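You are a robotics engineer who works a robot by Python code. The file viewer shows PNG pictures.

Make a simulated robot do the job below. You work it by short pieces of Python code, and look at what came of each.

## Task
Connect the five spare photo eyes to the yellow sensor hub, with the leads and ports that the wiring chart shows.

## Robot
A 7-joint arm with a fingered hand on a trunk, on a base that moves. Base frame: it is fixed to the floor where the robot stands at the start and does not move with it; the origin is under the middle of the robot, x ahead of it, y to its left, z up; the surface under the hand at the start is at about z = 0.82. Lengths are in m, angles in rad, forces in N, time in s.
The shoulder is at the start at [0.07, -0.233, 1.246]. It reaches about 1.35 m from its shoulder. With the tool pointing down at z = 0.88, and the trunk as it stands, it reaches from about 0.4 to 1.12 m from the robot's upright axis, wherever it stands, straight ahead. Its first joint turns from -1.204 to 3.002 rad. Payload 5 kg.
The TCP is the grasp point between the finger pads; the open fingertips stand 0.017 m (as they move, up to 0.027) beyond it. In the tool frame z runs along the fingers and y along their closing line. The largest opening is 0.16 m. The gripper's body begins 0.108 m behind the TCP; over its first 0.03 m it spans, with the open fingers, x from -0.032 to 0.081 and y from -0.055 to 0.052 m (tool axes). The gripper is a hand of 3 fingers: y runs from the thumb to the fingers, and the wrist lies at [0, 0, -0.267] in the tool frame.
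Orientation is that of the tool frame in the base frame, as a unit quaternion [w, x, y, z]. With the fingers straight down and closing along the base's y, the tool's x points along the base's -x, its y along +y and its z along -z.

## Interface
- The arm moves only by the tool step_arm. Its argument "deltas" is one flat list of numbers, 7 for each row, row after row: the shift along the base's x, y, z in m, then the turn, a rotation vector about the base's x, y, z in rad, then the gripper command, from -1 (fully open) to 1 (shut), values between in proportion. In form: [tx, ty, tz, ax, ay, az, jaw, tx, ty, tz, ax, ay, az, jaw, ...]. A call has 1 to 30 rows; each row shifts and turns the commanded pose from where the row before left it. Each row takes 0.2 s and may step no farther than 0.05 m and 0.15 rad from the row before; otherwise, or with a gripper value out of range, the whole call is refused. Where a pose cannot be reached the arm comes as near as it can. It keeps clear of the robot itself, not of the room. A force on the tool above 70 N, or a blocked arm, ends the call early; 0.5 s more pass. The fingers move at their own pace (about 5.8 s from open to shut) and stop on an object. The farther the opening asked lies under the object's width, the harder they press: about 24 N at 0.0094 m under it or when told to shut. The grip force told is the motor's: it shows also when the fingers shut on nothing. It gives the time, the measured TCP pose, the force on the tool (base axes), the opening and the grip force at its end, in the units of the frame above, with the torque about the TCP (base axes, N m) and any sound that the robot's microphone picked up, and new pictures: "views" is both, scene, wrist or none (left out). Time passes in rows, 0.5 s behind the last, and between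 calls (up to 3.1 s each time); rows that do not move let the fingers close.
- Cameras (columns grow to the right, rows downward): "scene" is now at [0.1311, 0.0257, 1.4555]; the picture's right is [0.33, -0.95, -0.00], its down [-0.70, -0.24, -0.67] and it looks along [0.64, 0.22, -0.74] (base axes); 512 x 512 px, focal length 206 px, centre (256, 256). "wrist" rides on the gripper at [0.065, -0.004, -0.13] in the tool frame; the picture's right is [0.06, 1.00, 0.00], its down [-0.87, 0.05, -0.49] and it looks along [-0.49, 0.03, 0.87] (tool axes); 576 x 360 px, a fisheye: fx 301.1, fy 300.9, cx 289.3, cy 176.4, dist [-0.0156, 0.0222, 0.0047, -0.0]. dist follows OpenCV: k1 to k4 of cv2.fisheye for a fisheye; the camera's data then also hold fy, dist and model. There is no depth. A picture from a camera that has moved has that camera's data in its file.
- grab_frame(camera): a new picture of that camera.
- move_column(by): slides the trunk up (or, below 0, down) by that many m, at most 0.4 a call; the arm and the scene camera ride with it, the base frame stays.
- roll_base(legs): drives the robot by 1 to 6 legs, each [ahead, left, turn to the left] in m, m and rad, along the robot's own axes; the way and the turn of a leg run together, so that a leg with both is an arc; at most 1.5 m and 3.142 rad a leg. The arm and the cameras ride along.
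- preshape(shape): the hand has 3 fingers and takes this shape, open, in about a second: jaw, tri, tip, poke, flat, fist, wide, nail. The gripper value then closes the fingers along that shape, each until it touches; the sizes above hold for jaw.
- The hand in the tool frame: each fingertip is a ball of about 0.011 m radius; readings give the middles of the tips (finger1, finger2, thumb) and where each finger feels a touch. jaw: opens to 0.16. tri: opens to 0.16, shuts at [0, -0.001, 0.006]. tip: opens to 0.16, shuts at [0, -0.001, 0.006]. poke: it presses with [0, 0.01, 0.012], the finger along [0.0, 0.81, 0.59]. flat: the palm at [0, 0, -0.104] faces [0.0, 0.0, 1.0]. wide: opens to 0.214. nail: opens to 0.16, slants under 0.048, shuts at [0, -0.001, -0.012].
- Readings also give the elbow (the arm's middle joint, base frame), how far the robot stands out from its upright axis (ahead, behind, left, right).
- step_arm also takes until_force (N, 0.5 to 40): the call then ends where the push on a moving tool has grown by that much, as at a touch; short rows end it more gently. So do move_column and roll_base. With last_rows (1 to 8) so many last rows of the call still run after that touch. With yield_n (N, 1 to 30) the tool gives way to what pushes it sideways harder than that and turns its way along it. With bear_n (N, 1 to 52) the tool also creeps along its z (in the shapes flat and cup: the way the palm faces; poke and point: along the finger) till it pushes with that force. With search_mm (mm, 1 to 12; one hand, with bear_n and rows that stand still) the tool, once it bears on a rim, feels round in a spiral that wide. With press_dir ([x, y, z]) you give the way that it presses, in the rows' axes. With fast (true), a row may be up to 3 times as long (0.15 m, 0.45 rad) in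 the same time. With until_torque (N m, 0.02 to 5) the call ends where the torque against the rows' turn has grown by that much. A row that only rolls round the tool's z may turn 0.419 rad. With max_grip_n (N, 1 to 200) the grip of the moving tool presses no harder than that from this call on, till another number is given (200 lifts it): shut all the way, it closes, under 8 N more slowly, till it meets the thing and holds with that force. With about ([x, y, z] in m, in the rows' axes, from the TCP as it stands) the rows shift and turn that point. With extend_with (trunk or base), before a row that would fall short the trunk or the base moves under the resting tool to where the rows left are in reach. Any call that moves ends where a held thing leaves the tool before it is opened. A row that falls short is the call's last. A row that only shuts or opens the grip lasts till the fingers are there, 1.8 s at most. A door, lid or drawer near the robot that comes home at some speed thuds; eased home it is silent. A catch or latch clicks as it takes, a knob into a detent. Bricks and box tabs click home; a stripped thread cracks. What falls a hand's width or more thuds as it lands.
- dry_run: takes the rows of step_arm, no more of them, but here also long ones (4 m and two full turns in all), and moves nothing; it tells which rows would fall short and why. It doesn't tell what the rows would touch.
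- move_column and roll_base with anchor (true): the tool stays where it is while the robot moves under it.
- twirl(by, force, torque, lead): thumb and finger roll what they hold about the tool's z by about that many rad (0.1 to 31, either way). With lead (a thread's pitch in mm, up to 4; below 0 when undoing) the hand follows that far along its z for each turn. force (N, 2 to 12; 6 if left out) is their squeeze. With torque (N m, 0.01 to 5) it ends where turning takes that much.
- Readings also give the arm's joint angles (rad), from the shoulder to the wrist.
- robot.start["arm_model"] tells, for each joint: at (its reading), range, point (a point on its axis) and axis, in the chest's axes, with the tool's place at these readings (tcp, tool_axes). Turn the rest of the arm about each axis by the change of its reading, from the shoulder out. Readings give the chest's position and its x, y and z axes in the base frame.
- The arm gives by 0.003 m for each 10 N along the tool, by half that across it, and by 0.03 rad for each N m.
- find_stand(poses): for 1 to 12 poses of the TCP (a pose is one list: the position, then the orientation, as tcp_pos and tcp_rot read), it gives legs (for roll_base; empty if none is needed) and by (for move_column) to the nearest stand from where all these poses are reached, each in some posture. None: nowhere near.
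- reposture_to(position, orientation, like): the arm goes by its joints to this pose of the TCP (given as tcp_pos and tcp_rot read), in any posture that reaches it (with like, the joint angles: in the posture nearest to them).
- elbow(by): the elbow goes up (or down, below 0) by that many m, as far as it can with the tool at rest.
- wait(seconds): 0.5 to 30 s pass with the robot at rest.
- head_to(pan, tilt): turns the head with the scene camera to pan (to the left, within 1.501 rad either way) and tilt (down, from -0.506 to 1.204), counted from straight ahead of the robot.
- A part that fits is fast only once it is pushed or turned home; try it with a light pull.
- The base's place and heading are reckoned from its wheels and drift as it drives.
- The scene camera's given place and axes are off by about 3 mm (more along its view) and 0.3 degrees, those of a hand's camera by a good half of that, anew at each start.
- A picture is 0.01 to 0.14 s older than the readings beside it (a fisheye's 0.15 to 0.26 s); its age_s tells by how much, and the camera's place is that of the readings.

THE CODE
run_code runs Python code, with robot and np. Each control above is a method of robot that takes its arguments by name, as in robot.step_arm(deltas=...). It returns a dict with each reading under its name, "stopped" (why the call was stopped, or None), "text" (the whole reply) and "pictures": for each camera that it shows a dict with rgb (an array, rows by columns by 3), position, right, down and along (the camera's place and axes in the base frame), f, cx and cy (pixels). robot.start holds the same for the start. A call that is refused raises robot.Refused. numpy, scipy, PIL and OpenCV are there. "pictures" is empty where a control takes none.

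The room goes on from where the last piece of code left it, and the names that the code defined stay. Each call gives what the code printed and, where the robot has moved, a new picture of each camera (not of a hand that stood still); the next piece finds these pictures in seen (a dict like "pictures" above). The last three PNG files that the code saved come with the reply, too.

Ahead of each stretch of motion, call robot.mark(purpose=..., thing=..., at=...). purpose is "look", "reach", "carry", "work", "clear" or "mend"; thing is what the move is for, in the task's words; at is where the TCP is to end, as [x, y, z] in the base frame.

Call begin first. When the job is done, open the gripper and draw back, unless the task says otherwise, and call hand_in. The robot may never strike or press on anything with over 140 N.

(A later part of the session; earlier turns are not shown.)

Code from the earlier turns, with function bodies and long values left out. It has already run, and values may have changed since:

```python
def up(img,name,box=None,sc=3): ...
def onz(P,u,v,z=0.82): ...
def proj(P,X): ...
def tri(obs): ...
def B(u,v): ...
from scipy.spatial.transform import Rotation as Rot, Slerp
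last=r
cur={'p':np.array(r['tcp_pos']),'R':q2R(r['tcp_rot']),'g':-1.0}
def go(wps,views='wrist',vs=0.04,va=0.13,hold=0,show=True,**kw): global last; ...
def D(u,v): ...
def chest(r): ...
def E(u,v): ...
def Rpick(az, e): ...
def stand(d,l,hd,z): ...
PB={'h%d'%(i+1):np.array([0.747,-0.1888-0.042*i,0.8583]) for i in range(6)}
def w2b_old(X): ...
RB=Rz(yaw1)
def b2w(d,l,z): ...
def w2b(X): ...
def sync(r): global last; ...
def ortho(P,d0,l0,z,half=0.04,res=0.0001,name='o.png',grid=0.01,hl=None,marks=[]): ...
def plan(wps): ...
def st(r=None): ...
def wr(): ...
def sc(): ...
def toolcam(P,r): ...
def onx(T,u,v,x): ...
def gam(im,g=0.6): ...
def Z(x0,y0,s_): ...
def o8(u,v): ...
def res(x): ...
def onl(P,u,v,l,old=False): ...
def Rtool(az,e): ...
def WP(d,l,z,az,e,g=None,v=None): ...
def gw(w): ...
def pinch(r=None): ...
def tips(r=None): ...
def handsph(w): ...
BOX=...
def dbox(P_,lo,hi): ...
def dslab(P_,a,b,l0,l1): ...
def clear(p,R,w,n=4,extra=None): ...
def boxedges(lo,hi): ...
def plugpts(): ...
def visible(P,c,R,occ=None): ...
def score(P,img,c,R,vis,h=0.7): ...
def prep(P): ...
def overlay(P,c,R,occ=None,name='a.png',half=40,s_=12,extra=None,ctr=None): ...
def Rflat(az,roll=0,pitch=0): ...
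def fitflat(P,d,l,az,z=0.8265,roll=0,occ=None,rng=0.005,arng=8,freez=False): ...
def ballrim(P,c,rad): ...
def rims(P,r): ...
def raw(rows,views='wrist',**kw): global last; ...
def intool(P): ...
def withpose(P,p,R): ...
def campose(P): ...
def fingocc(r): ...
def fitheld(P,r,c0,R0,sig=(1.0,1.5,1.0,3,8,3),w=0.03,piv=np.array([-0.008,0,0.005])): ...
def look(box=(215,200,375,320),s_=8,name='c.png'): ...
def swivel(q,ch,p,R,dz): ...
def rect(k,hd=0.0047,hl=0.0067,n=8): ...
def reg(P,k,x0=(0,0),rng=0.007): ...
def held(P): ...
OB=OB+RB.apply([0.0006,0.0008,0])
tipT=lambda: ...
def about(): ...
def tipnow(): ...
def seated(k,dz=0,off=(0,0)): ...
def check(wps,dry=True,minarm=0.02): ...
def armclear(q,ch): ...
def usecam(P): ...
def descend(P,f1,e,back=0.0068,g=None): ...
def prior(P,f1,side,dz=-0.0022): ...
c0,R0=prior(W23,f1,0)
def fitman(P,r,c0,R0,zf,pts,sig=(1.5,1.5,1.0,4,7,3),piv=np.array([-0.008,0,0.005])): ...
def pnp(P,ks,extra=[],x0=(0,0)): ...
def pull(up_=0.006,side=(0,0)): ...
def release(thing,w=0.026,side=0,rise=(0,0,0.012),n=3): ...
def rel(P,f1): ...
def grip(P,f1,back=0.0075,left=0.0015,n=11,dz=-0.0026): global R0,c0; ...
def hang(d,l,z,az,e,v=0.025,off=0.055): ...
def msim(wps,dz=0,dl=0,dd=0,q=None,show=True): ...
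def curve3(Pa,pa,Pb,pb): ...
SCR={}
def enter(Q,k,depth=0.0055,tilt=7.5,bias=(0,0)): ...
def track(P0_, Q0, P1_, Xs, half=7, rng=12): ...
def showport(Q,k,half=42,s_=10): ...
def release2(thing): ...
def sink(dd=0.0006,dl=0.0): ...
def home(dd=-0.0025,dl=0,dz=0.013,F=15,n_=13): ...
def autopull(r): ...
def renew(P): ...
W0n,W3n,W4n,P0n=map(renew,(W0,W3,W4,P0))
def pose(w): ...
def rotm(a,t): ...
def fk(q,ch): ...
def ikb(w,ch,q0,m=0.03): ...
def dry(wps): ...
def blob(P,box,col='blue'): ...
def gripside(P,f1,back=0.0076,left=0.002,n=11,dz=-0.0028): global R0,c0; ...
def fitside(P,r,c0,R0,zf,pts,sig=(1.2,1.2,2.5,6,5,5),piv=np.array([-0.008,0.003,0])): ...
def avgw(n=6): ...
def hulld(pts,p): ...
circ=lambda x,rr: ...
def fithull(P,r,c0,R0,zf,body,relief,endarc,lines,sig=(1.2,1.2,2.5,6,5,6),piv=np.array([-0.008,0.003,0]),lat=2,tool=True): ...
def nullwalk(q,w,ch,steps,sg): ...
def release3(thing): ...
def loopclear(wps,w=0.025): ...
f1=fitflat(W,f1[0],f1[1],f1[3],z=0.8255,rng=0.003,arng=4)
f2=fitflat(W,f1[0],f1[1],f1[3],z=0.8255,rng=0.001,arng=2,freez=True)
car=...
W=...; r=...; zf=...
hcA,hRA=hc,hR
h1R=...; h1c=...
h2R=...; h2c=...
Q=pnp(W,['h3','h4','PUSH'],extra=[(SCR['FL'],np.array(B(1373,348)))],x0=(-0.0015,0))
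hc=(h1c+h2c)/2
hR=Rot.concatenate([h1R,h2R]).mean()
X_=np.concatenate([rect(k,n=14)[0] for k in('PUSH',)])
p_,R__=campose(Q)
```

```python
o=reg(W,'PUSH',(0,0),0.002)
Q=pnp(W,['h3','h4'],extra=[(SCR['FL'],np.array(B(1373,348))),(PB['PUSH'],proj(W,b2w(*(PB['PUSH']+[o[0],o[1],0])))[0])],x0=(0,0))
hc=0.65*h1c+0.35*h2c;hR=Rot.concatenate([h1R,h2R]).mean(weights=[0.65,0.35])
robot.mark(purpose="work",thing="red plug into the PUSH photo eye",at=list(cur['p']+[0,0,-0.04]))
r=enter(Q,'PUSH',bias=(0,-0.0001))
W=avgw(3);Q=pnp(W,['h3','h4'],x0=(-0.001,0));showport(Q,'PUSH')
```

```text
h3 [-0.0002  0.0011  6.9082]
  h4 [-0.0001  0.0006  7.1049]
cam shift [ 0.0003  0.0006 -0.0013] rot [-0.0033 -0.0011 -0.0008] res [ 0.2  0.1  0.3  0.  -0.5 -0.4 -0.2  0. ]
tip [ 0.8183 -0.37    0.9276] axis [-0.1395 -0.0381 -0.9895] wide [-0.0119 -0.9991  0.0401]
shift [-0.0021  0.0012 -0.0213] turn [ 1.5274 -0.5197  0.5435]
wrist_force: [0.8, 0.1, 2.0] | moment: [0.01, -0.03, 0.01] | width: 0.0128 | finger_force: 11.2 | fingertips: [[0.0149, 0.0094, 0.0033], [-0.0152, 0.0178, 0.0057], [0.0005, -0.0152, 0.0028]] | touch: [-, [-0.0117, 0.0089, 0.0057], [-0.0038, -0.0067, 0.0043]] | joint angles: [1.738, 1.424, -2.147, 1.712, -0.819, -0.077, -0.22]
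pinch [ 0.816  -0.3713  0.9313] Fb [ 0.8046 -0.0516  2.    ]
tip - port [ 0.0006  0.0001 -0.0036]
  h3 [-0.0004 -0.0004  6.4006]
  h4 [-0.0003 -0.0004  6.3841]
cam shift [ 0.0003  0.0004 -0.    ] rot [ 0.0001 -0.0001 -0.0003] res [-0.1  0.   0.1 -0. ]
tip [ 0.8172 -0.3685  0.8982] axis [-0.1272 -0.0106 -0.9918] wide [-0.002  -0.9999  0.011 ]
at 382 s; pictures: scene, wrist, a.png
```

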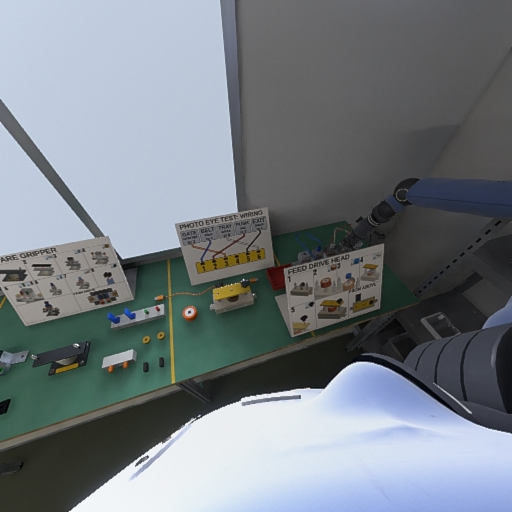

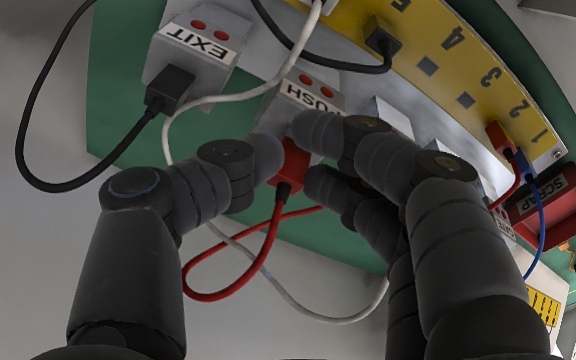

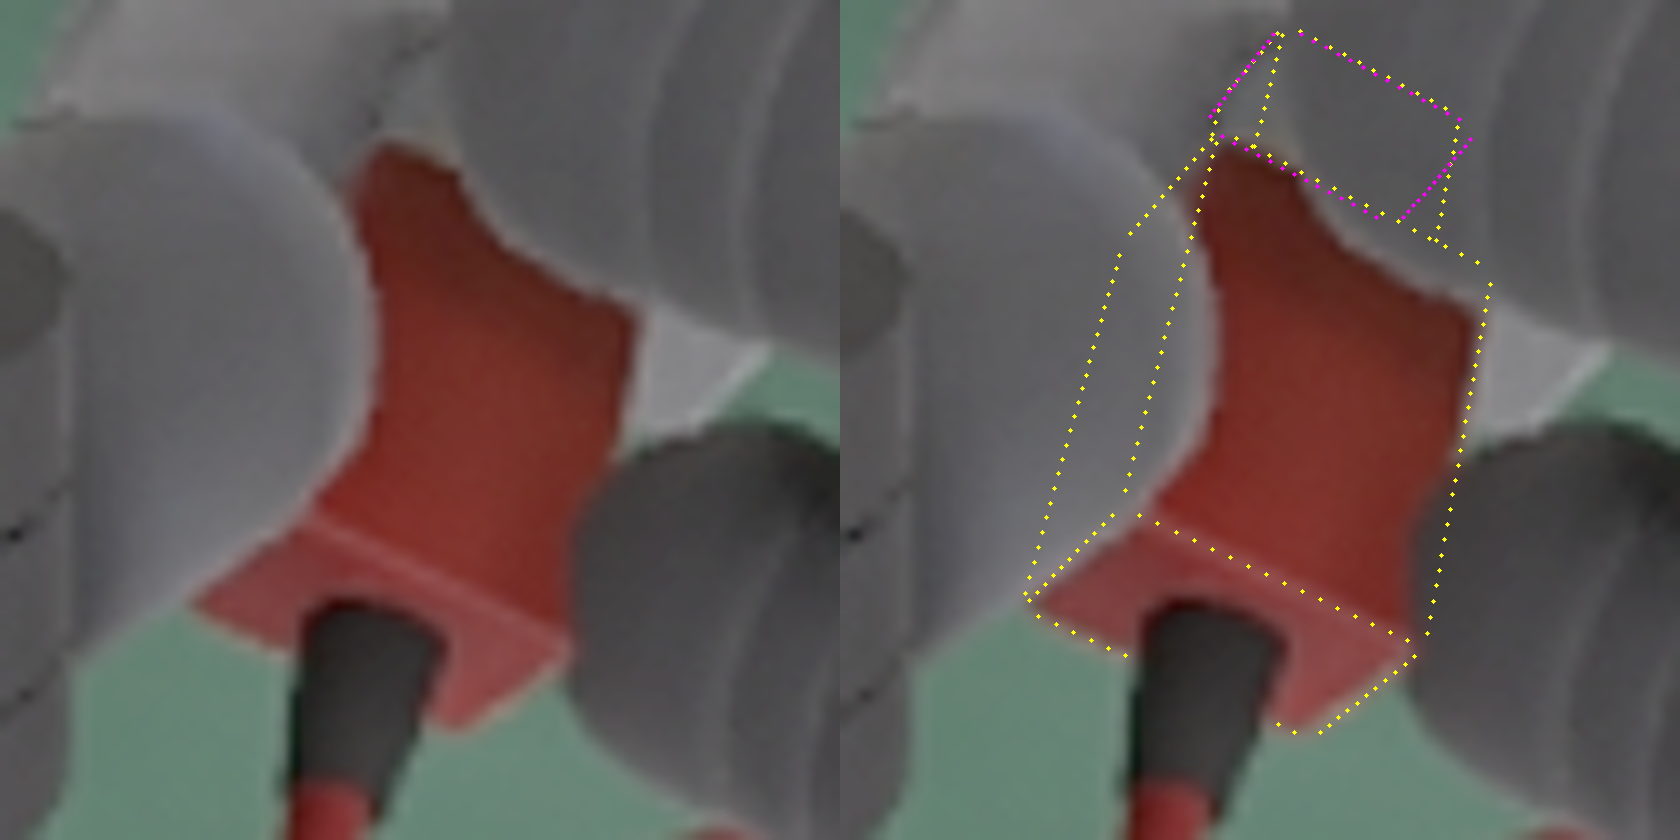

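```python
r=home(dd=-0.0038,dl=0,dz=0.014,F=12);print(tipnow()-PB['PUSH'])
W=avgw(3);Q=pnp(W,['h3','h4'],x0=(-0.001,0));showport(Q,'PUSH')
if 'snap' in r['text']:
    F=r['mean force'][2] if 'mean force' in r else r['wrist_force'][2]
    r=pull(0.0022+F/2100,(0.0003,0))
```

```text
wrist_force: [0.7, -0.4, 8.9] | mean force: [-0.13, -0.68, 8.26] | moment: [0.1, -0.13, 0.01] | width: 0.0108 | finger_force: 13.4 | fingertips: [[0.0151, 0.007, 0.0027], [-0.0147, 0.0148, 0.0053], [-0.0003, -0.0143, 0.004]] | touch: [-, [-0.0118, 0.0099, 0.0051], [-0.0042, -0.0066, 0.0047]] | joint angles: [1.714, 1.426, -2.149, 1.71, -0.789, -0.079, -0.227] | heard: snap
pinch [ 0.8107 -0.3719  0.9206] Fb [ 0.6127 -0.524   8.9   ]
[-0.0045 -0.0004 -0.0143]
  h3 [-0.0021 -0.0011  5.7358]
  h4 [-0.002  -0.0013  5.6342]
cam shift [0.0019 0.001  0.0001] rot [ 0.0003 -0.0005 -0.0005] res [-0.2 -0.   0.1  0.1]
tip [ 0.8134 -0.3687  0.8855] axis [-0.1221 -0.0089 -0.9925] wide [-0.0014 -1.      0.0092]
wrist_force: [-0.6, 0.0, -2.7] | mean force: [-0.04, -0.39, -2.2] | moment: [0.0, 0.01, -0.03] | width: 0.01 | finger_force: 13.4 | fingertips: [[0.0151, 0.007, 0.0027], [-0.0145, 0.0154, 0.0064], [-0.0003, -0.0143, 0.004]] | touch: [-, [-0.0117, 0.0092, 0.0061], [-0.0042, -0.0076, 0.0046]] | joint angles: [1.717, 1.424, -2.145, 1.712, -0.799, -0.082, -0.223]
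pinch [ 0.8117 -0.3719  0.9215] Fb [-0.5894  0.1124 -2.7   ]
at 387 s; pictures: scene, wrist, a.png
```

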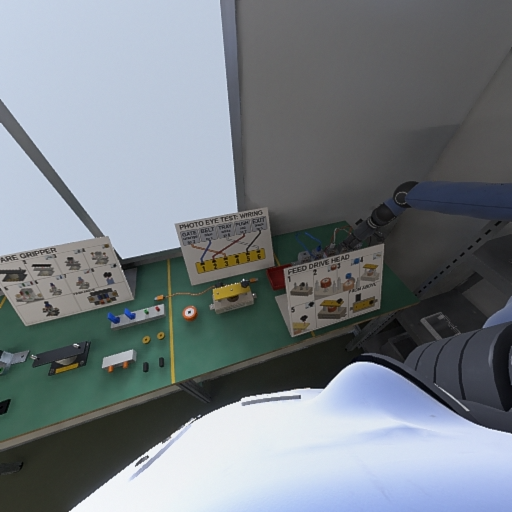

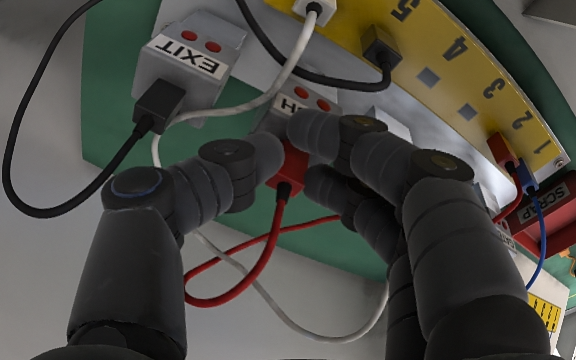

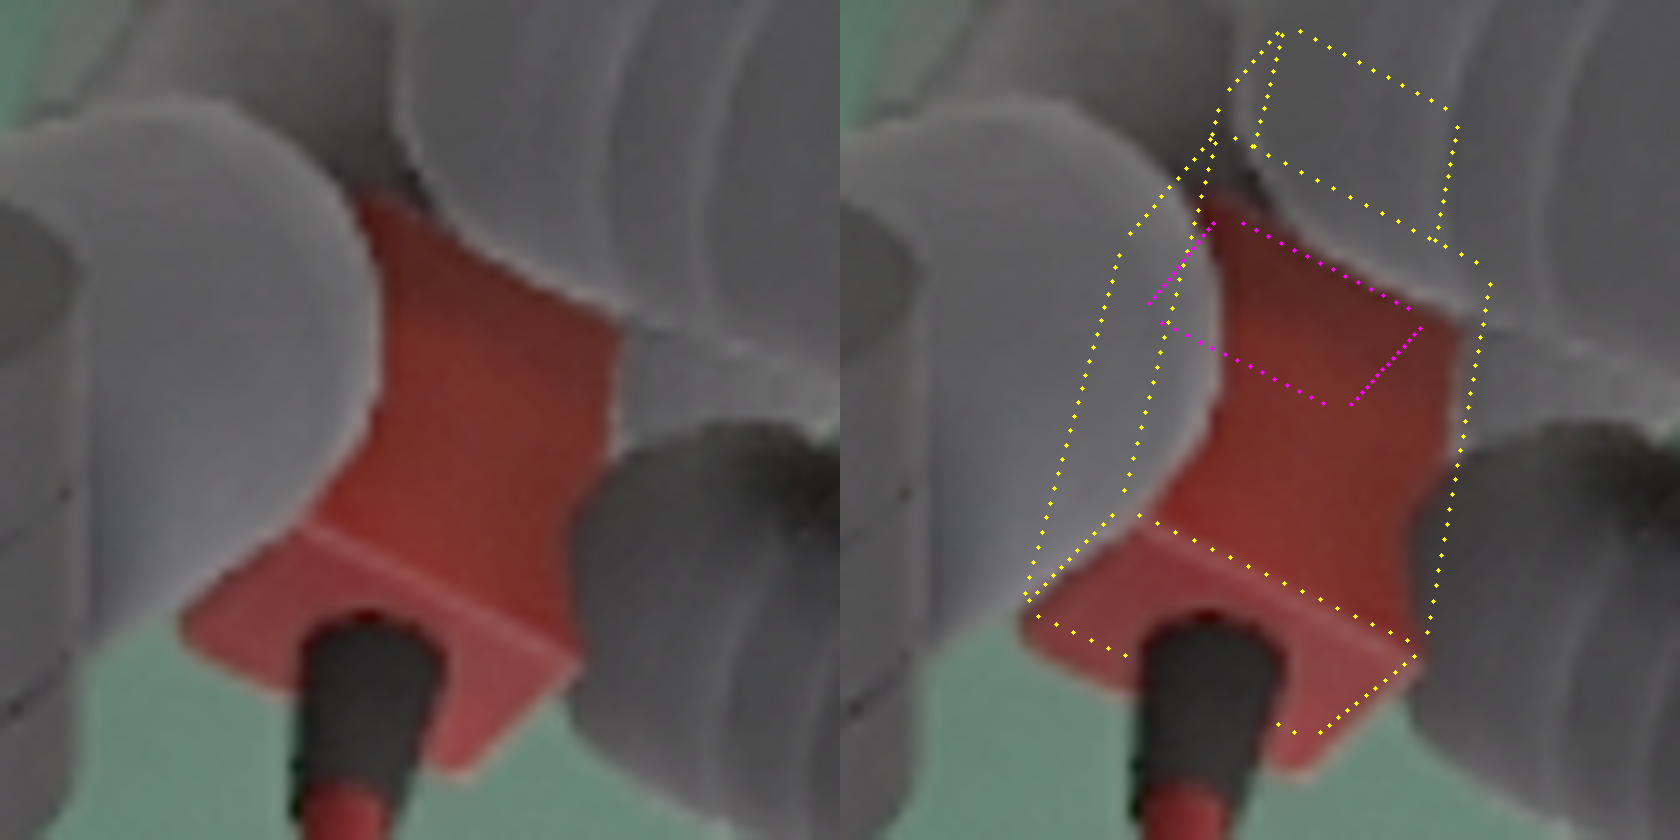

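```python
r=release("red plug in the PUSH photo eye",rise=(-0.002,0,0.017),n=6)
BOX['plugPUSH']=((0.81,-0.378,0.9),(0.823,-0.36,0.94))
W=wr();up(gam(W['rgb']),'w.png',(0,0,576,360),2.5)
S=look((140,250,300,330),8)
for e in (21,23):
    toor=[WP(0.79,-0.33,1.10,180,103,gw(0.024)),WP(0.78,-0.05,1.15,150,80),WP(0.80,0.35,1.08,100,42),WP(0.823,0.54,0.95,84.3,24),WP(0.824,0.553,0.885,84.3,e,None,0.02)]
    fin=WP(0.824,0.553,0.835,84.3,e)
    msim(toor+[fin]);print(check(toor+[fin]));msim(toor+[fin],dz=0.08)
```

```text
wrist_force: [0.8, 0.3, -0.2] | moment: [-0.03, 0.02, 0.0] | width: 0.0266 | finger_force: 0.0 | fingertips: [[0.0155, 0.0232, 0.0057], [-0.0154, 0.0245, 0.006], [-0.0002, -0.0242, 0.0034]] | joint angles: [1.815, 1.506, -2.005, 1.796, -1.038, -0.075, -0.209]
pinch [ 0.7991 -0.3718  1.0237] Fb [ 0.842   0.1448 -0.2   ]
    [ 0.78 -0.33  1.1 ] 0.0 [ 1.91  1.42 -1.94  1.85 -1.32 -0.06  0.02] [0.243 0.317 0.08 ]
    [ 0.77 -0.05  1.16] 0.0 [ 1.94  0.97 -1.95  1.92 -1.46  0.34  1.04] [0.331 0.225 0.187]
    [0.8  0.35 1.09] 0.0 [ 1.43  0.75 -1.62  1.9  -0.76  0.32  2.21] [0.231 0.205 0.286]
    [0.82 0.54 0.96] 0.0 [ 1.06  0.52 -1.59  1.73 -0.3   0.06  2.18] [0.038 0.241 0.391]
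    [0.82 0.55 0.89] 0.0 [ 0.98  0.48 -1.61  1.61 -0.22  0.14  2.09] [-0.013  0.241  0.411]
    [0.82 0.55 0.84] 0.0 [ 0.94  0.45 -1.63  1.53 -0.18  0.18  2.05] [-0.039  0.241  0.425]
clear [(-0.0402, 'board', 41), (-0.0029, 'fhead2', 41), (-0.0023, 'holder', 1), (0.0013, 'table', 0), (0.0165, 'chart', 30), (0.0197, 'motor', 32)] ik 0.0 [ 0.93  0.45 -1.62  1.53 -0.19  0.18  2.04]
every row is in reach
False
    [ 0.78 -0.33  1.1 ] 0.0 [ 1.81  1.41 -2.01  1.83 -1.16 -0.11 -0.  ] [0.243 0.317 0.081]
    [ 0.77 -0.05  1.16] 0.0 [ 1.79  0.98 -1.92  1.9  -1.41  0.23  1.03] [0.331 0.218 0.185]
    [0.8  0.35 1.09] 0.0 [ 1.3   0.73 -1.6   1.84 -0.76  0.27  2.1 ] [0.237 0.205 0.294]
    [0.82 0.54 0.96] 0.0 [ 0.95  0.49 -1.55  1.61 -0.3   0.11  2.06] [0.044 0.241 0.406]
    [0.82 0.55 0.89] 0.0 [ 0.87  0.43 -1.57  1.47 -0.23  0.21  1.98] [-0.007  0.241  0.433]
    [0.82 0.55 0.84] 0.0 [ 0.84  0.4  -1.59  1.37 -0.2   0.26  1.94] [-0.033  0.241  0.451]
    [ 0.78 -0.33  1.1 ] 0.0 [ 1.91  1.42 -1.94  1.85 -1.32 -0.06  0.02] [0.243 0.317 0.08 ]
    [ 0.77 -0.05  1.16] 0.0 [ 1.94  0.97 -1.95  1.92 -1.46  0.34  1.04] [0.331 0.225 0.187]
    [0.8  0.35 1.09] 0.0 [ 1.43  0.75 -1.62  1.9  -0.76  0.32  2.21] [0.231 0.205 0.286]
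    [0.82 0.54 0.96] 0.0 [ 1.06  0.52 -1.59  1.73 -0.3   0.06  2.18] [0.038 0.241 0.391]
    [0.82 0.55 0.89] 0.0 [ 1.    0.48 -1.62  1.62 -0.24  0.11  2.11] [-0.004  0.24   0.414]
    [0.82 0.55 0.84] 0.0 [ 0.95  0.45 -1.64  1.54 -0.21  0.15  2.06] [-0.031  0.24   0.427]
clear [(-0.0316, 'board', 41), (-0.0023, 'holder', 1), (0.0014, 'table', 0), (0.006, 'fhead2', 41), (0.0187, 'chart', 30), (0.0239, 'wheel', 2)] ik 0.0 [ 0.95  0.45 -1.63  1.54 -0.22  0.15  2.05]
every row is in reach
False
    [ 0.78 -0.33  1.1 ] 0.0 [ 1.81  1.41 -2.01  1.83 -1.16 -0.11 -0.  ] [0.243 0.317 0.081]
    [ 0.77 -0.05  1.16] 0.0 [ 1.79  0.98 -1.92  1.9  -1.41  0.23  1.03] [0.331 0.218 0.185]
    [0.8  0.35 1.09] 0.0 [ 1.3   0.73 -1.6   1.84 -0.76  0.27  2.1 ] [0.237 0.205 0.294]
    [0.82 0.54 0.96] 0.0 [ 0.95  0.49 -1.55  1.61 -0.3   0.11  2.06] [0.044 0.241 0.406]
    [0.82 0.55 0.89] 0.0 [ 0.89  0.43 -1.58  1.49 -0.25  0.17  1.99] [0.001 0.24  0.434]
    [0.82 0.55 0.84] 0.0 [ 0.85  0.4  -1.6   1.39 -0.22  0.23  1.95] [-0.025  0.24   0.452]
at 389 s; pictures: scene, wrist, w.png, c.png
```

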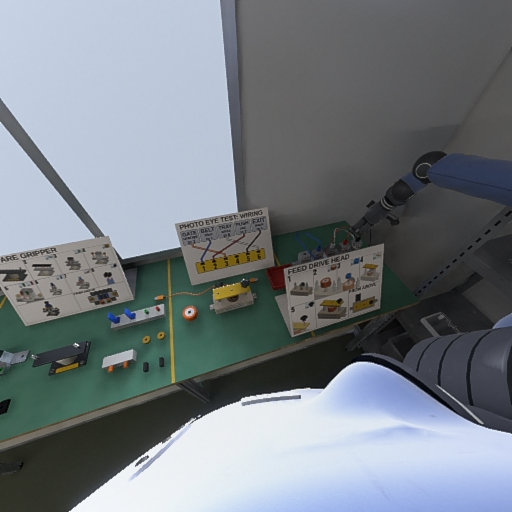

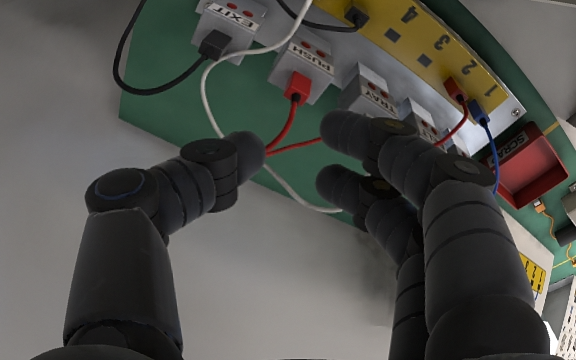

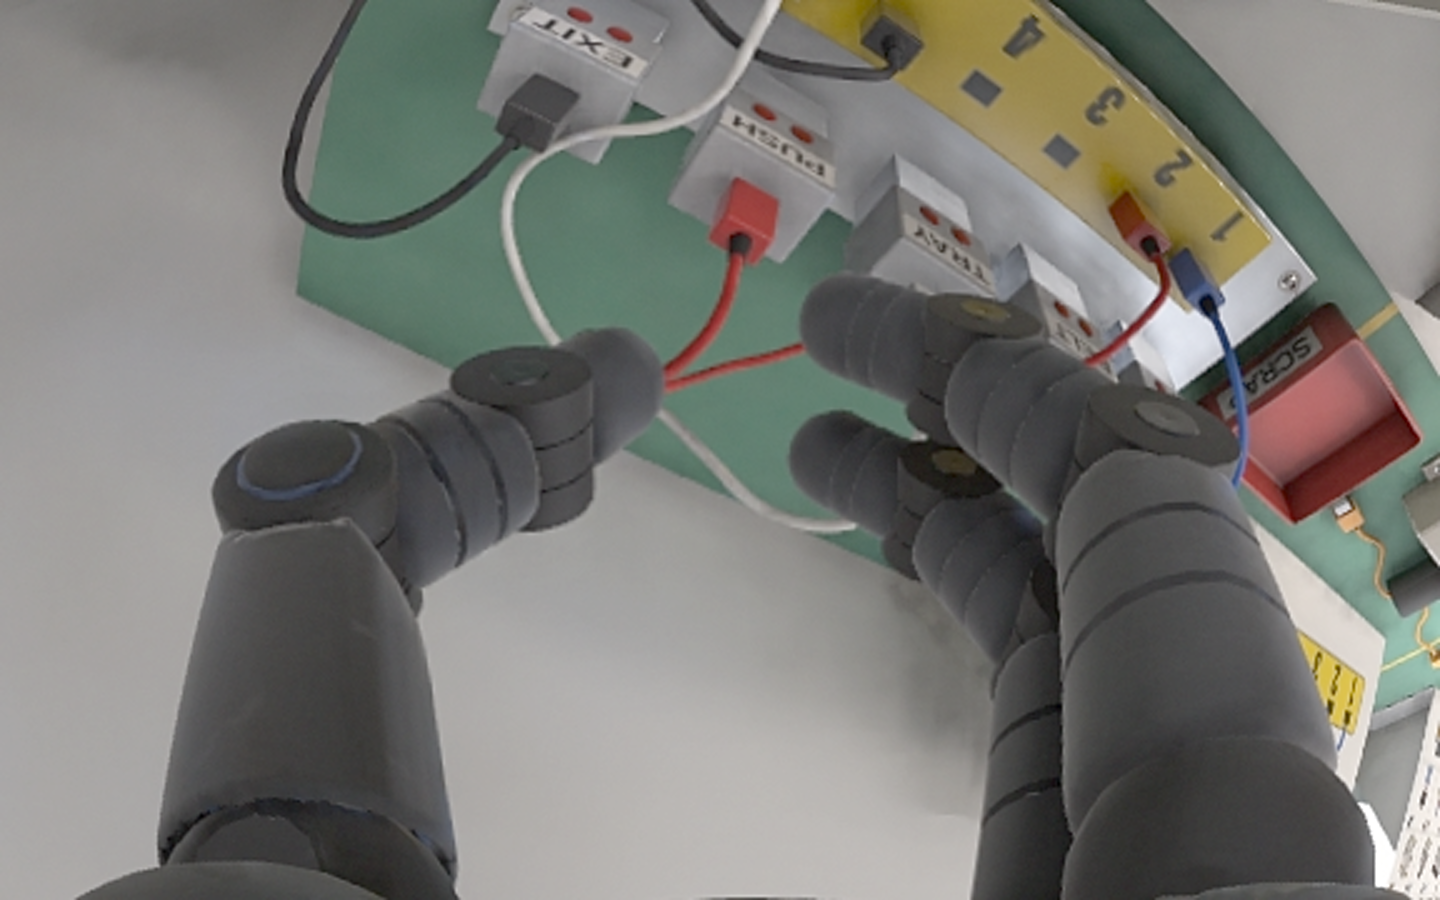

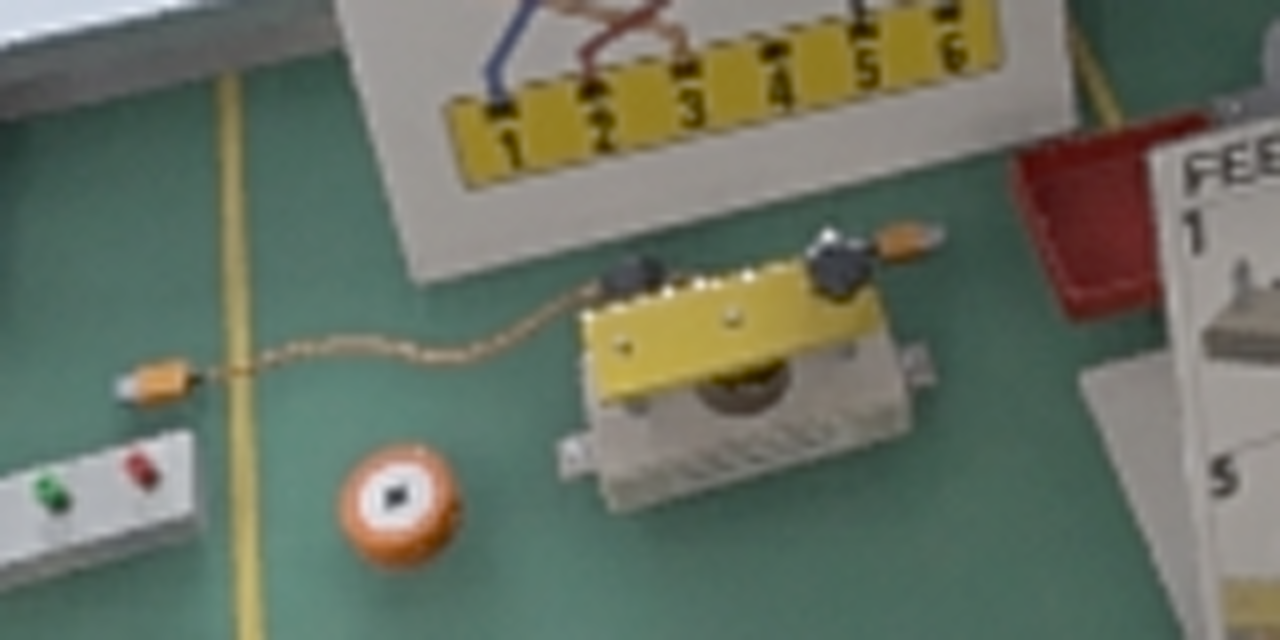

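```python
ch=chest(last);fin=WP(0.824,0.553,0.832,84.3,22)
def allclear(q,w,ch,n=6,wd=0.022):
    pts=np.array([w2b(x) for x in fk(q,ch)[2]])
    ex=np.array([(*(pts[a]*(1-t)+pts[b]*t),rr,nn) for a,b,rr,nn in((5,4,0.042,40),(4,3,0.052,41),(3,1,0.065,42)) for t in np.linspace(0,1,20)])
    return [x for x in clear(w[0],w[1],wd,n,ex) if x[1]!='table']
for dz in (0,0.08):
    c_=(ch[0]+[0,0,dz],ch[1]);q=msim(toor+[fin],dz=dz,show=False)
    for i in range(9):
        print(dz,np.round(w2b(fk(q,c_)[2][3]),2),np.round(q,2),armclear(q,c_)[0],allclear(q,fin,c_))
        q=swivel(q,c_,fin[0],fin[1],0.04)
```

```text
0 [ 0.61 -0.13  1.14] [ 0.94  0.45 -1.64  1.53 -0.19  0.17  2.05] -0.036 [(-0.0363, 'board', 41), (-0.0017, 'holder', 1), (-0.0007, 'fhead2', 41), (0.0162, 'chart', 30), (0.0211, 'motor', 32)]
0 [ 0.63 -0.13  1.18] [ 1.05  0.44 -1.82  1.53 -0.04  0.18  2.16] -0.002 [(-0.0025, 'fhead2', 41), (-0.002, 'board', 41), (-0.0017, 'holder', 1), (0.0162, 'chart', 30), (0.0211, 'motor', 32)]
0 [ 0.66 -0.11  1.22] [ 1.16  0.4  -2.01  1.53  0.12  0.18  2.27] 0.027 [(-0.0042, 'fhead2', 41), (-0.0017, 'holder', 1), (0.0162, 'chart', 30), (0.0211, 'motor', 32), (0.024, 'wheel', 2)]
0 [ 0.69 -0.08  1.27] [ 1.26  0.34 -2.2   1.53  0.28  0.16  2.39] 0.049 [(-0.0051, 'fhead2', 41), (-0.0017, 'holder', 1), (0.0162, 'chart', 30), (0.0211, 'motor', 32), (0.024, 'wheel', 2)]
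0 [ 0.71 -0.04  1.31] [ 1.36  0.26 -2.39  1.52  0.46  0.12  2.51] 0.07 [(-0.0043, 'fhead2', 41), (-0.0017, 'holder', 1), (0.0162, 'chart', 30), (0.0211, 'motor', 32), (0.024, 'wheel', 2)]
0 [ 0.73 -0.01  1.33] [ 1.41  0.19 -2.53  1.51  0.6   0.08  2.6 ] 0.087 [(-0.0021, 'fhead2', 41), (-0.0017, 'holder', 1), (0.0162, 'chart', 30), (0.0211, 'motor', 32), (0.024, 'wheel', 2)]
0 [ 0.73 -0.01  1.33] [ 1.41  0.19 -2.53  1.51  0.6   0.08  2.6 ] 0.087 [(-0.0021, 'fhead2', 41), (-0.0017, 'holder', 1), (0.0162, 'chart', 30), (0.0211, 'motor', 32), (0.024, 'wheel', 2)]
0 [ 0.73 -0.01  1.33] [ 1.41  0.19 -2.53  1.51  0.6   0.08  2.6 ] 0.087 [(-0.0021, 'fhead2', 41), (-0.0017, 'holder', 1), (0.0162, 'chart', 30), (0.0211, 'motor', 32), (0.024, 'wheel', 2)]
0 [ 0.73 -0.01  1.33] [ 1.41  0.19 -2.53  1.51  0.6   0.08  2.6 ] 0.087 [(-0.0021, 'fhead2', 41), (-0.0017, 'holder', 1), (0.0162, 'chart', 30), (0.0211, 'motor', 32), (0.024, 'wheel', 2)]
0.08 [ 0.58 -0.1   1.17] [ 0.84  0.4  -1.59  1.37 -0.21  0.25  1.94] -0.031 [(-0.031, 'board', 41), (-0.0017, 'holder', 1), (0.0009, 'fhead2', 41), (0.0162, 'chart', 30), (0.0211, 'motor', 32)]
0.08 [ 0.62 -0.1   1.21] [ 0.96  0.38 -1.81  1.38 -0.02  0.26  2.08] -0.0 [(-0.0024, 'fhead2', 41), (-0.0017, 'holder', 1), (-0.0003, 'board', 41), (0.0162, 'chart', 30), (0.0211, 'motor', 32)]
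0.08 [ 0.65 -0.08  1.25] [ 1.07  0.34 -2.02  1.38  0.17  0.25  2.23] 0.025 [(-0.0056, 'fhead2', 41), (-0.0017, 'holder', 1), (0.0162, 'chart', 30), (0.0211, 'motor', 32), (0.024, 'wheel', 2)]
0.08 [ 0.68 -0.05  1.3 ] [ 1.17  0.28 -2.25  1.37  0.36  0.22  2.38] 0.05 [(-0.0078, 'fhead2', 41), (-0.0017, 'holder', 1), (0.0162, 'chart', 30), (0.0211, 'motor', 32), (0.024, 'wheel', 2)]
0.08 [ 0.71 -0.    1.34] [ 1.27  0.18 -2.49  1.35  0.58  0.15  2.56] 0.078 [(-0.0068, 'fhead2', 41), (-0.0017, 'holder', 1), (0.0162, 'chart', 30), (0.0211, 'motor', 32), (0.024, 'wheel', 2)]
0.08 [0.71 0.01 1.34] [ 1.28  0.16 -2.52  1.34  0.61  0.14  2.58] 0.082 [(-0.0062, 'fhead2', 41), (-0.0017, 'holder', 1), (0.0162, 'chart', 30), (0.0211, 'motor', 32), (0.024, 'wheel', 2)]
0.08 [0.71 0.01 1.34] [ 1.28  0.16 -2.52  1.34  0.61  0.14  2.58] 0.082 [(-0.0062, 'fhead2', 41), (-0.0017, 'holder', 1), (0.0162, 'chart', 30), (0.0211, 'motor', 32), (0.024, 'wheel', 2)]
0.08 [0.71 0.01 1.34] [ 1.28  0.16 -2.52  1.34  0.61  0.14  2.58] 0.082 [(-0.0062, 'fhead2', 41), (-0.0017, 'holder', 1), (0.0162, 'chart', 30), (0.0211, 'motor', 32), (0.024, 'wheel', 2)]
0.08 [0.71 0.01 1.34] [ 1.28  0.16 -2.52  1.34  0.61  0.14  2.58] 0.082 [(-0.0062, 'fhead2', 41), (-0.0017, 'holder', 1), (0.0162, 'chart', 30), (0.0211, 'motor', 32), (0.024, 'wheel', 2)]
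at 389 s; pictures: none, as the robot has not moved
```

```python
pics={n:v for n,v in globals().items() if isinstance(v,dict) and 'rgb' in v and 'position' in v}
for n,v in pics.items():
    uv=proj(v,b2w(0.72,0.25,0.93))[0];print(n,v['rgb'].shape[:2],np.round(w2b(v['position']),2),np.round(uv))
```

```text
P1 (512, 512) [0.11 0.05 1.47] [338. 290.]
P2 (512, 512) [ 0.08 -0.1   1.47] [-370.  683.]
P0 (512, 512) [ 0.13 -0.    1.46] [214. 229.]
W0 (360, 576) [ 0.71 -0.26  1.07] [619. 260.]
P3 (512, 512) [ 0.12 -0.02  1.74] [188. 267.]
W3 (360, 576) [0.5  0.23 1.48] [312. 136.]
W4 (360, 576) [ 0.67 -0.1   1.3 ] [517.  95.]
W5 (360, 576) [ 0.68 -0.31  1.22] [622. 132.]
P6 (512, 512) [ 0.12 -0.03  1.74] [188. 268.]
P7 (512, 512) [ 0.11 -0.09  1.78] [  3. 512.]
W8 (360, 576) [ 0.68 -0.3   1.22] [621. 128.]
W9 (360, 576) [ 0.9  -0.37  1.17] [366. 583.]
P9 (512, 512) [0.25 0.17 1.74] [208. 304.]
T9 (360, 576) [ 0.06 -0.02 -0.13] [ 412. -119.]
P (360, 576) [ 0.68 -0.09  1.3 ] [515.  90.]
T (360, 576) [ 0.06 -0.02 -0.13] [ 413. -119.]
W10 (360, 576) [ 0.95 -0.37  0.97] [ 473. 1275.]
W11 (360, 576) [ 0.94 -0.39  0.94] [ 497. 1365.]
W12 (360, 576) [ 0.94 -0.39  0.94] [ 497. 1363.]
W13 (360, 576) [ 0.95 -0.38  0.97] [ 467. 1286.]
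P14 (512, 512) [0.25 0.17 1.75] [208. 305.]
W14 (360, 576) [ 1.   -0.36  1.28] [264. 591.]
P15 (512, 512) [0.25 0.18 1.74] [209. 304.]
W15 (360, 576) [ 0.66 -0.39  1.04] [626. 307.]
W16 (360, 576) [ 0.66 -0.39  1.04] [626. 306.]
W17 (360, 576) [ 0.65 -0.4   1.01] [611. 333.]
W18 (360, 576) [ 0.65 -0.4   1.  ] [611. 337.]
W19 (360, 576) [ 0.65 -0.4   1.  ] [611. 340.]
W20 (360, 576) [ 0.65 -0.4   1.03] [605. 321.]
P20 (512, 512) [0.24 0.28 1.75] [232. 297.]
W21 (360, 576) [ 0.91 -0.25  1.13] [ 271. -106.]
P21 (512, 512) [0.25 0.28 1.75] [233. 298.]
W22 (360, 576) [ 0.92 -0.27  0.99] [ 324. -100.]
P22 (512, 512) [0.25 0.28 1.65] [231. 287.]
W23 (360, 576) [ 0.92 -0.27  0.96] [ 334. -111.]
W24 (360, 576) [ 0.92 -0.27  0.99] [326. -95.]
W25 (360, 576) [ 0.7  -0.48  1.06] [658. 282.]
P25 (512, 512) [0.24 0.28 1.66] [231. 286.]
W26 (360, 576) [ 0.7  -0.49  1.03] [614. 313.]
Q25 (360, 576) [ 0.7  -0.48  1.06] [659. 279.]
Q26 (360, 576) [ 0.7  -0.49  1.03] [616. 312.]
W27 (360, 576) [ 0.7  -0.49  1.02] [621. 315.]
Q (360, 576) [ 0.71 -0.41  1.02] [628. 301.]
W28 (360, 576) [ 0.69 -0.49  1.08] [608. 289.]
W29 (360, 576) [ 0.96 -0.18  0.98] [ 169. -109.]
P29 (512, 512) [0.25 0.28 1.65] [231. 286.]
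W30 (360, 576) [ 0.97 -0.17  0.95] [ 178. -130.]
W31 (360, 576) [ 0.96 -0.18  0.98] [ 181. -106.]
W32 (360, 576) [ 0.77 -0.19  1.36] [541. 101.]
P32 (512, 512) [0.24 0.28 1.66] [231. 286.]
Wx (360, 576) [ 0.77 -0.19  1.36] [541. 101.]
W33 (360, 576) [ 0.91 -0.5   1.17] [392. 373.]
P33 (512, 512) [0.25 0.28 1.66] [231. 287.]
W34 (360, 576) [ 0.65 -0.44  1.03] [614. 318.]
P34 (512, 512) [0.24 0.28 1.66] [231. 286.]
Q34 (360, 576) [ 0.65 -0.44  1.03] [617. 318.]
W35 (360, 576) [ 0.65 -0.45  1.  ] [601. 336.]
W36 (360, 576) [ 0.65 -0.45  0.99] [602. 341.]
Q36 (360, 576) [ 0.65 -0.45  0.99] [602. 340.]
W37 (360, 576) [ 0.65 -0.45  0.99] [601. 341.]
Q37 (360, 576) [ 0.65 -0.45  0.99] [602. 342.]
W38 (360, 576) [ 0.65 -0.45  1.04] [591. 317.]
P38 (512, 512) [0.24 0.28 1.66] [231. 286.]
W39 (360, 576) [ 0.89 -0.26  1.07] [ 231. -116.]
W40 (360, 576) [ 0.88 -0.22  0.96] [ 183. -165.]
W41 (360, 576) [ 0.89 -0.22  0.99] [ 176. -143.]
W42 (360, 576) [ 0.71 -0.34  1.07] [624. 276.]
Q42 (360, 576) [ 0.71 -0.34  1.07] [626. 275.]
W43 (360, 576) [ 0.7  -0.34  1.02] [627. 290.]
W44 (360, 576) [ 0.69 -0.34  1.11] [604. 249.]
W0n (360, 576) [0.5  0.24 1.19] [320. 228.]
W3n (360, 576) [0.51 0.24 1.48] [307. 133.]
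W4n (360, 576) [ 0.68 -0.09  1.3 ] [515.  90.]
P0n (512, 512) [0.13 0.   1.46] [215. 230.]
S (512, 512) [0.24 0.28 1.66] [231. 287.]
W (360, 576) [ 0.69 -0.42  1.13] [601. 252.]
Q0 (360, 576) [ 0.71 -0.26  1.07] [621. 260.]
Wb (360, 576) [ 0.7  -0.26  1.02] [629. 293.]
Qb (360, 576) [ 0.7  -0.26  1.02] [632. 293.]
at 389 s; pictures: none, as the robot has not moved
```

```python
up(gam(W0n['rgb'],0.8),'a.png',(160,130,480,360),4)
up(gam(W4n['rgb'],0.8),'b.png',(456,30,576,150),8)
up(gam(S['rgb'],0.8),'c.png',(200,270,265,320),16)
```

```text
at 389 s; pictures: a.png, b.png, c.png
```

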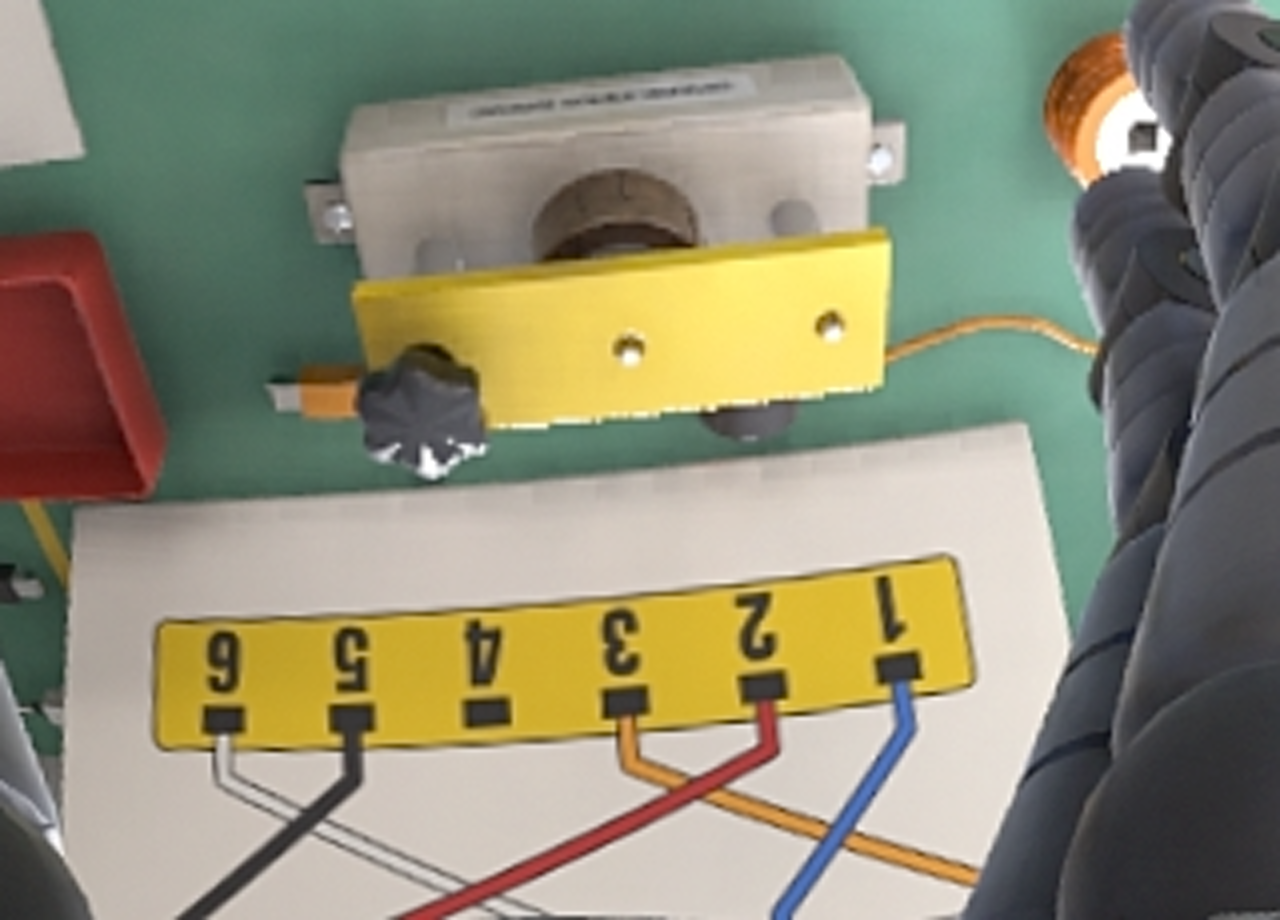

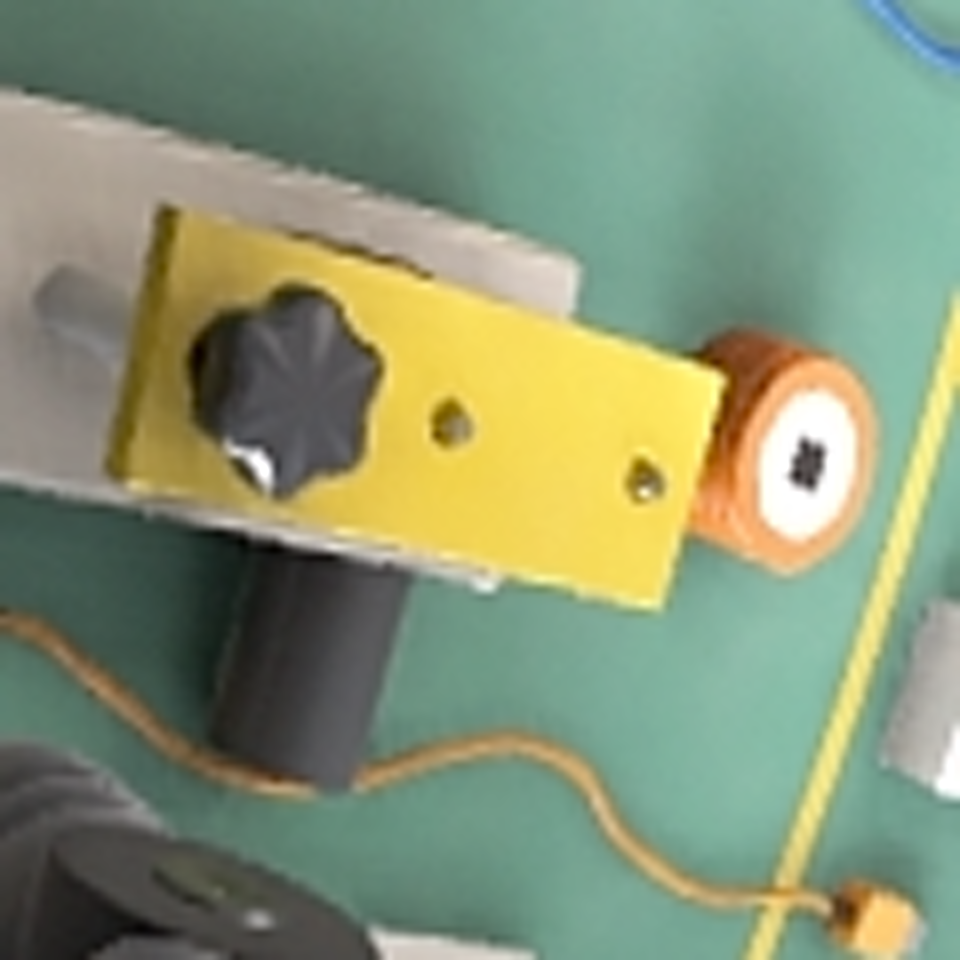

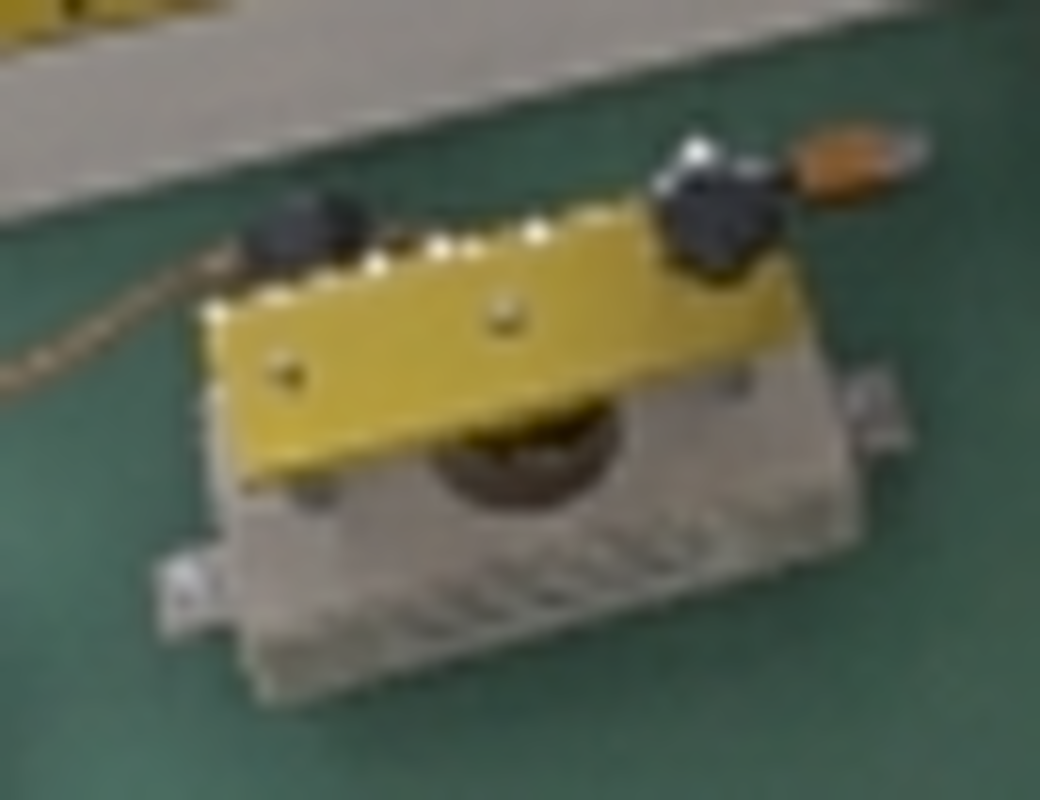

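```python
za,zb,zc_=Z(160,130,4),Z(456,30,8),Z(200,270,16)
for n,a,b,c in [('rear left',(884,388),(662,610),(208,312)),('front left',(892,240),(727,375),(245,470)),('front right',(353,297),(180,210),(805,330)),('knob',(423,418),(298,392),(715,200))]:
    X=tri([(W0n,*za(*a)),(W4n,*zb(*b)),(S,*zc_(*c))]);X2=tri([(W0n,*za(*a)),(W4n,*zb(*b))]);print(n,w2b(X[0]),w2b(X2[0]),X[1])
S2=look((100,280,180,335),13)
print(w2b(onz(S,*Z(140,250,8)(160,383),0.826)),w2b(onz(S,*Z(140,250,8)(416,284),0.82)))
```

```text
rear left [0.7371 0.3237 0.9212] [0.7365 0.323  0.9215] [0.0009, 0.0004, 0.0011]
front left [0.6856 0.3227 0.9225] [0.6847 0.3231 0.921 ] [0.0021, 0.0005, 0.0026]
front right [0.686  0.1747 0.9194] [0.6852 0.1735 0.9198] [0.0018, 0.0007, 0.0025]
knob [0.7122 0.1909 0.9449] [0.7106 0.1905 0.9437] [0.0024, 0.0017, 0.004]
[0.8299 0.5691 0.826 ] [0.8585 0.4233 0.82  ]
at 389 s; pictures: c.png
```

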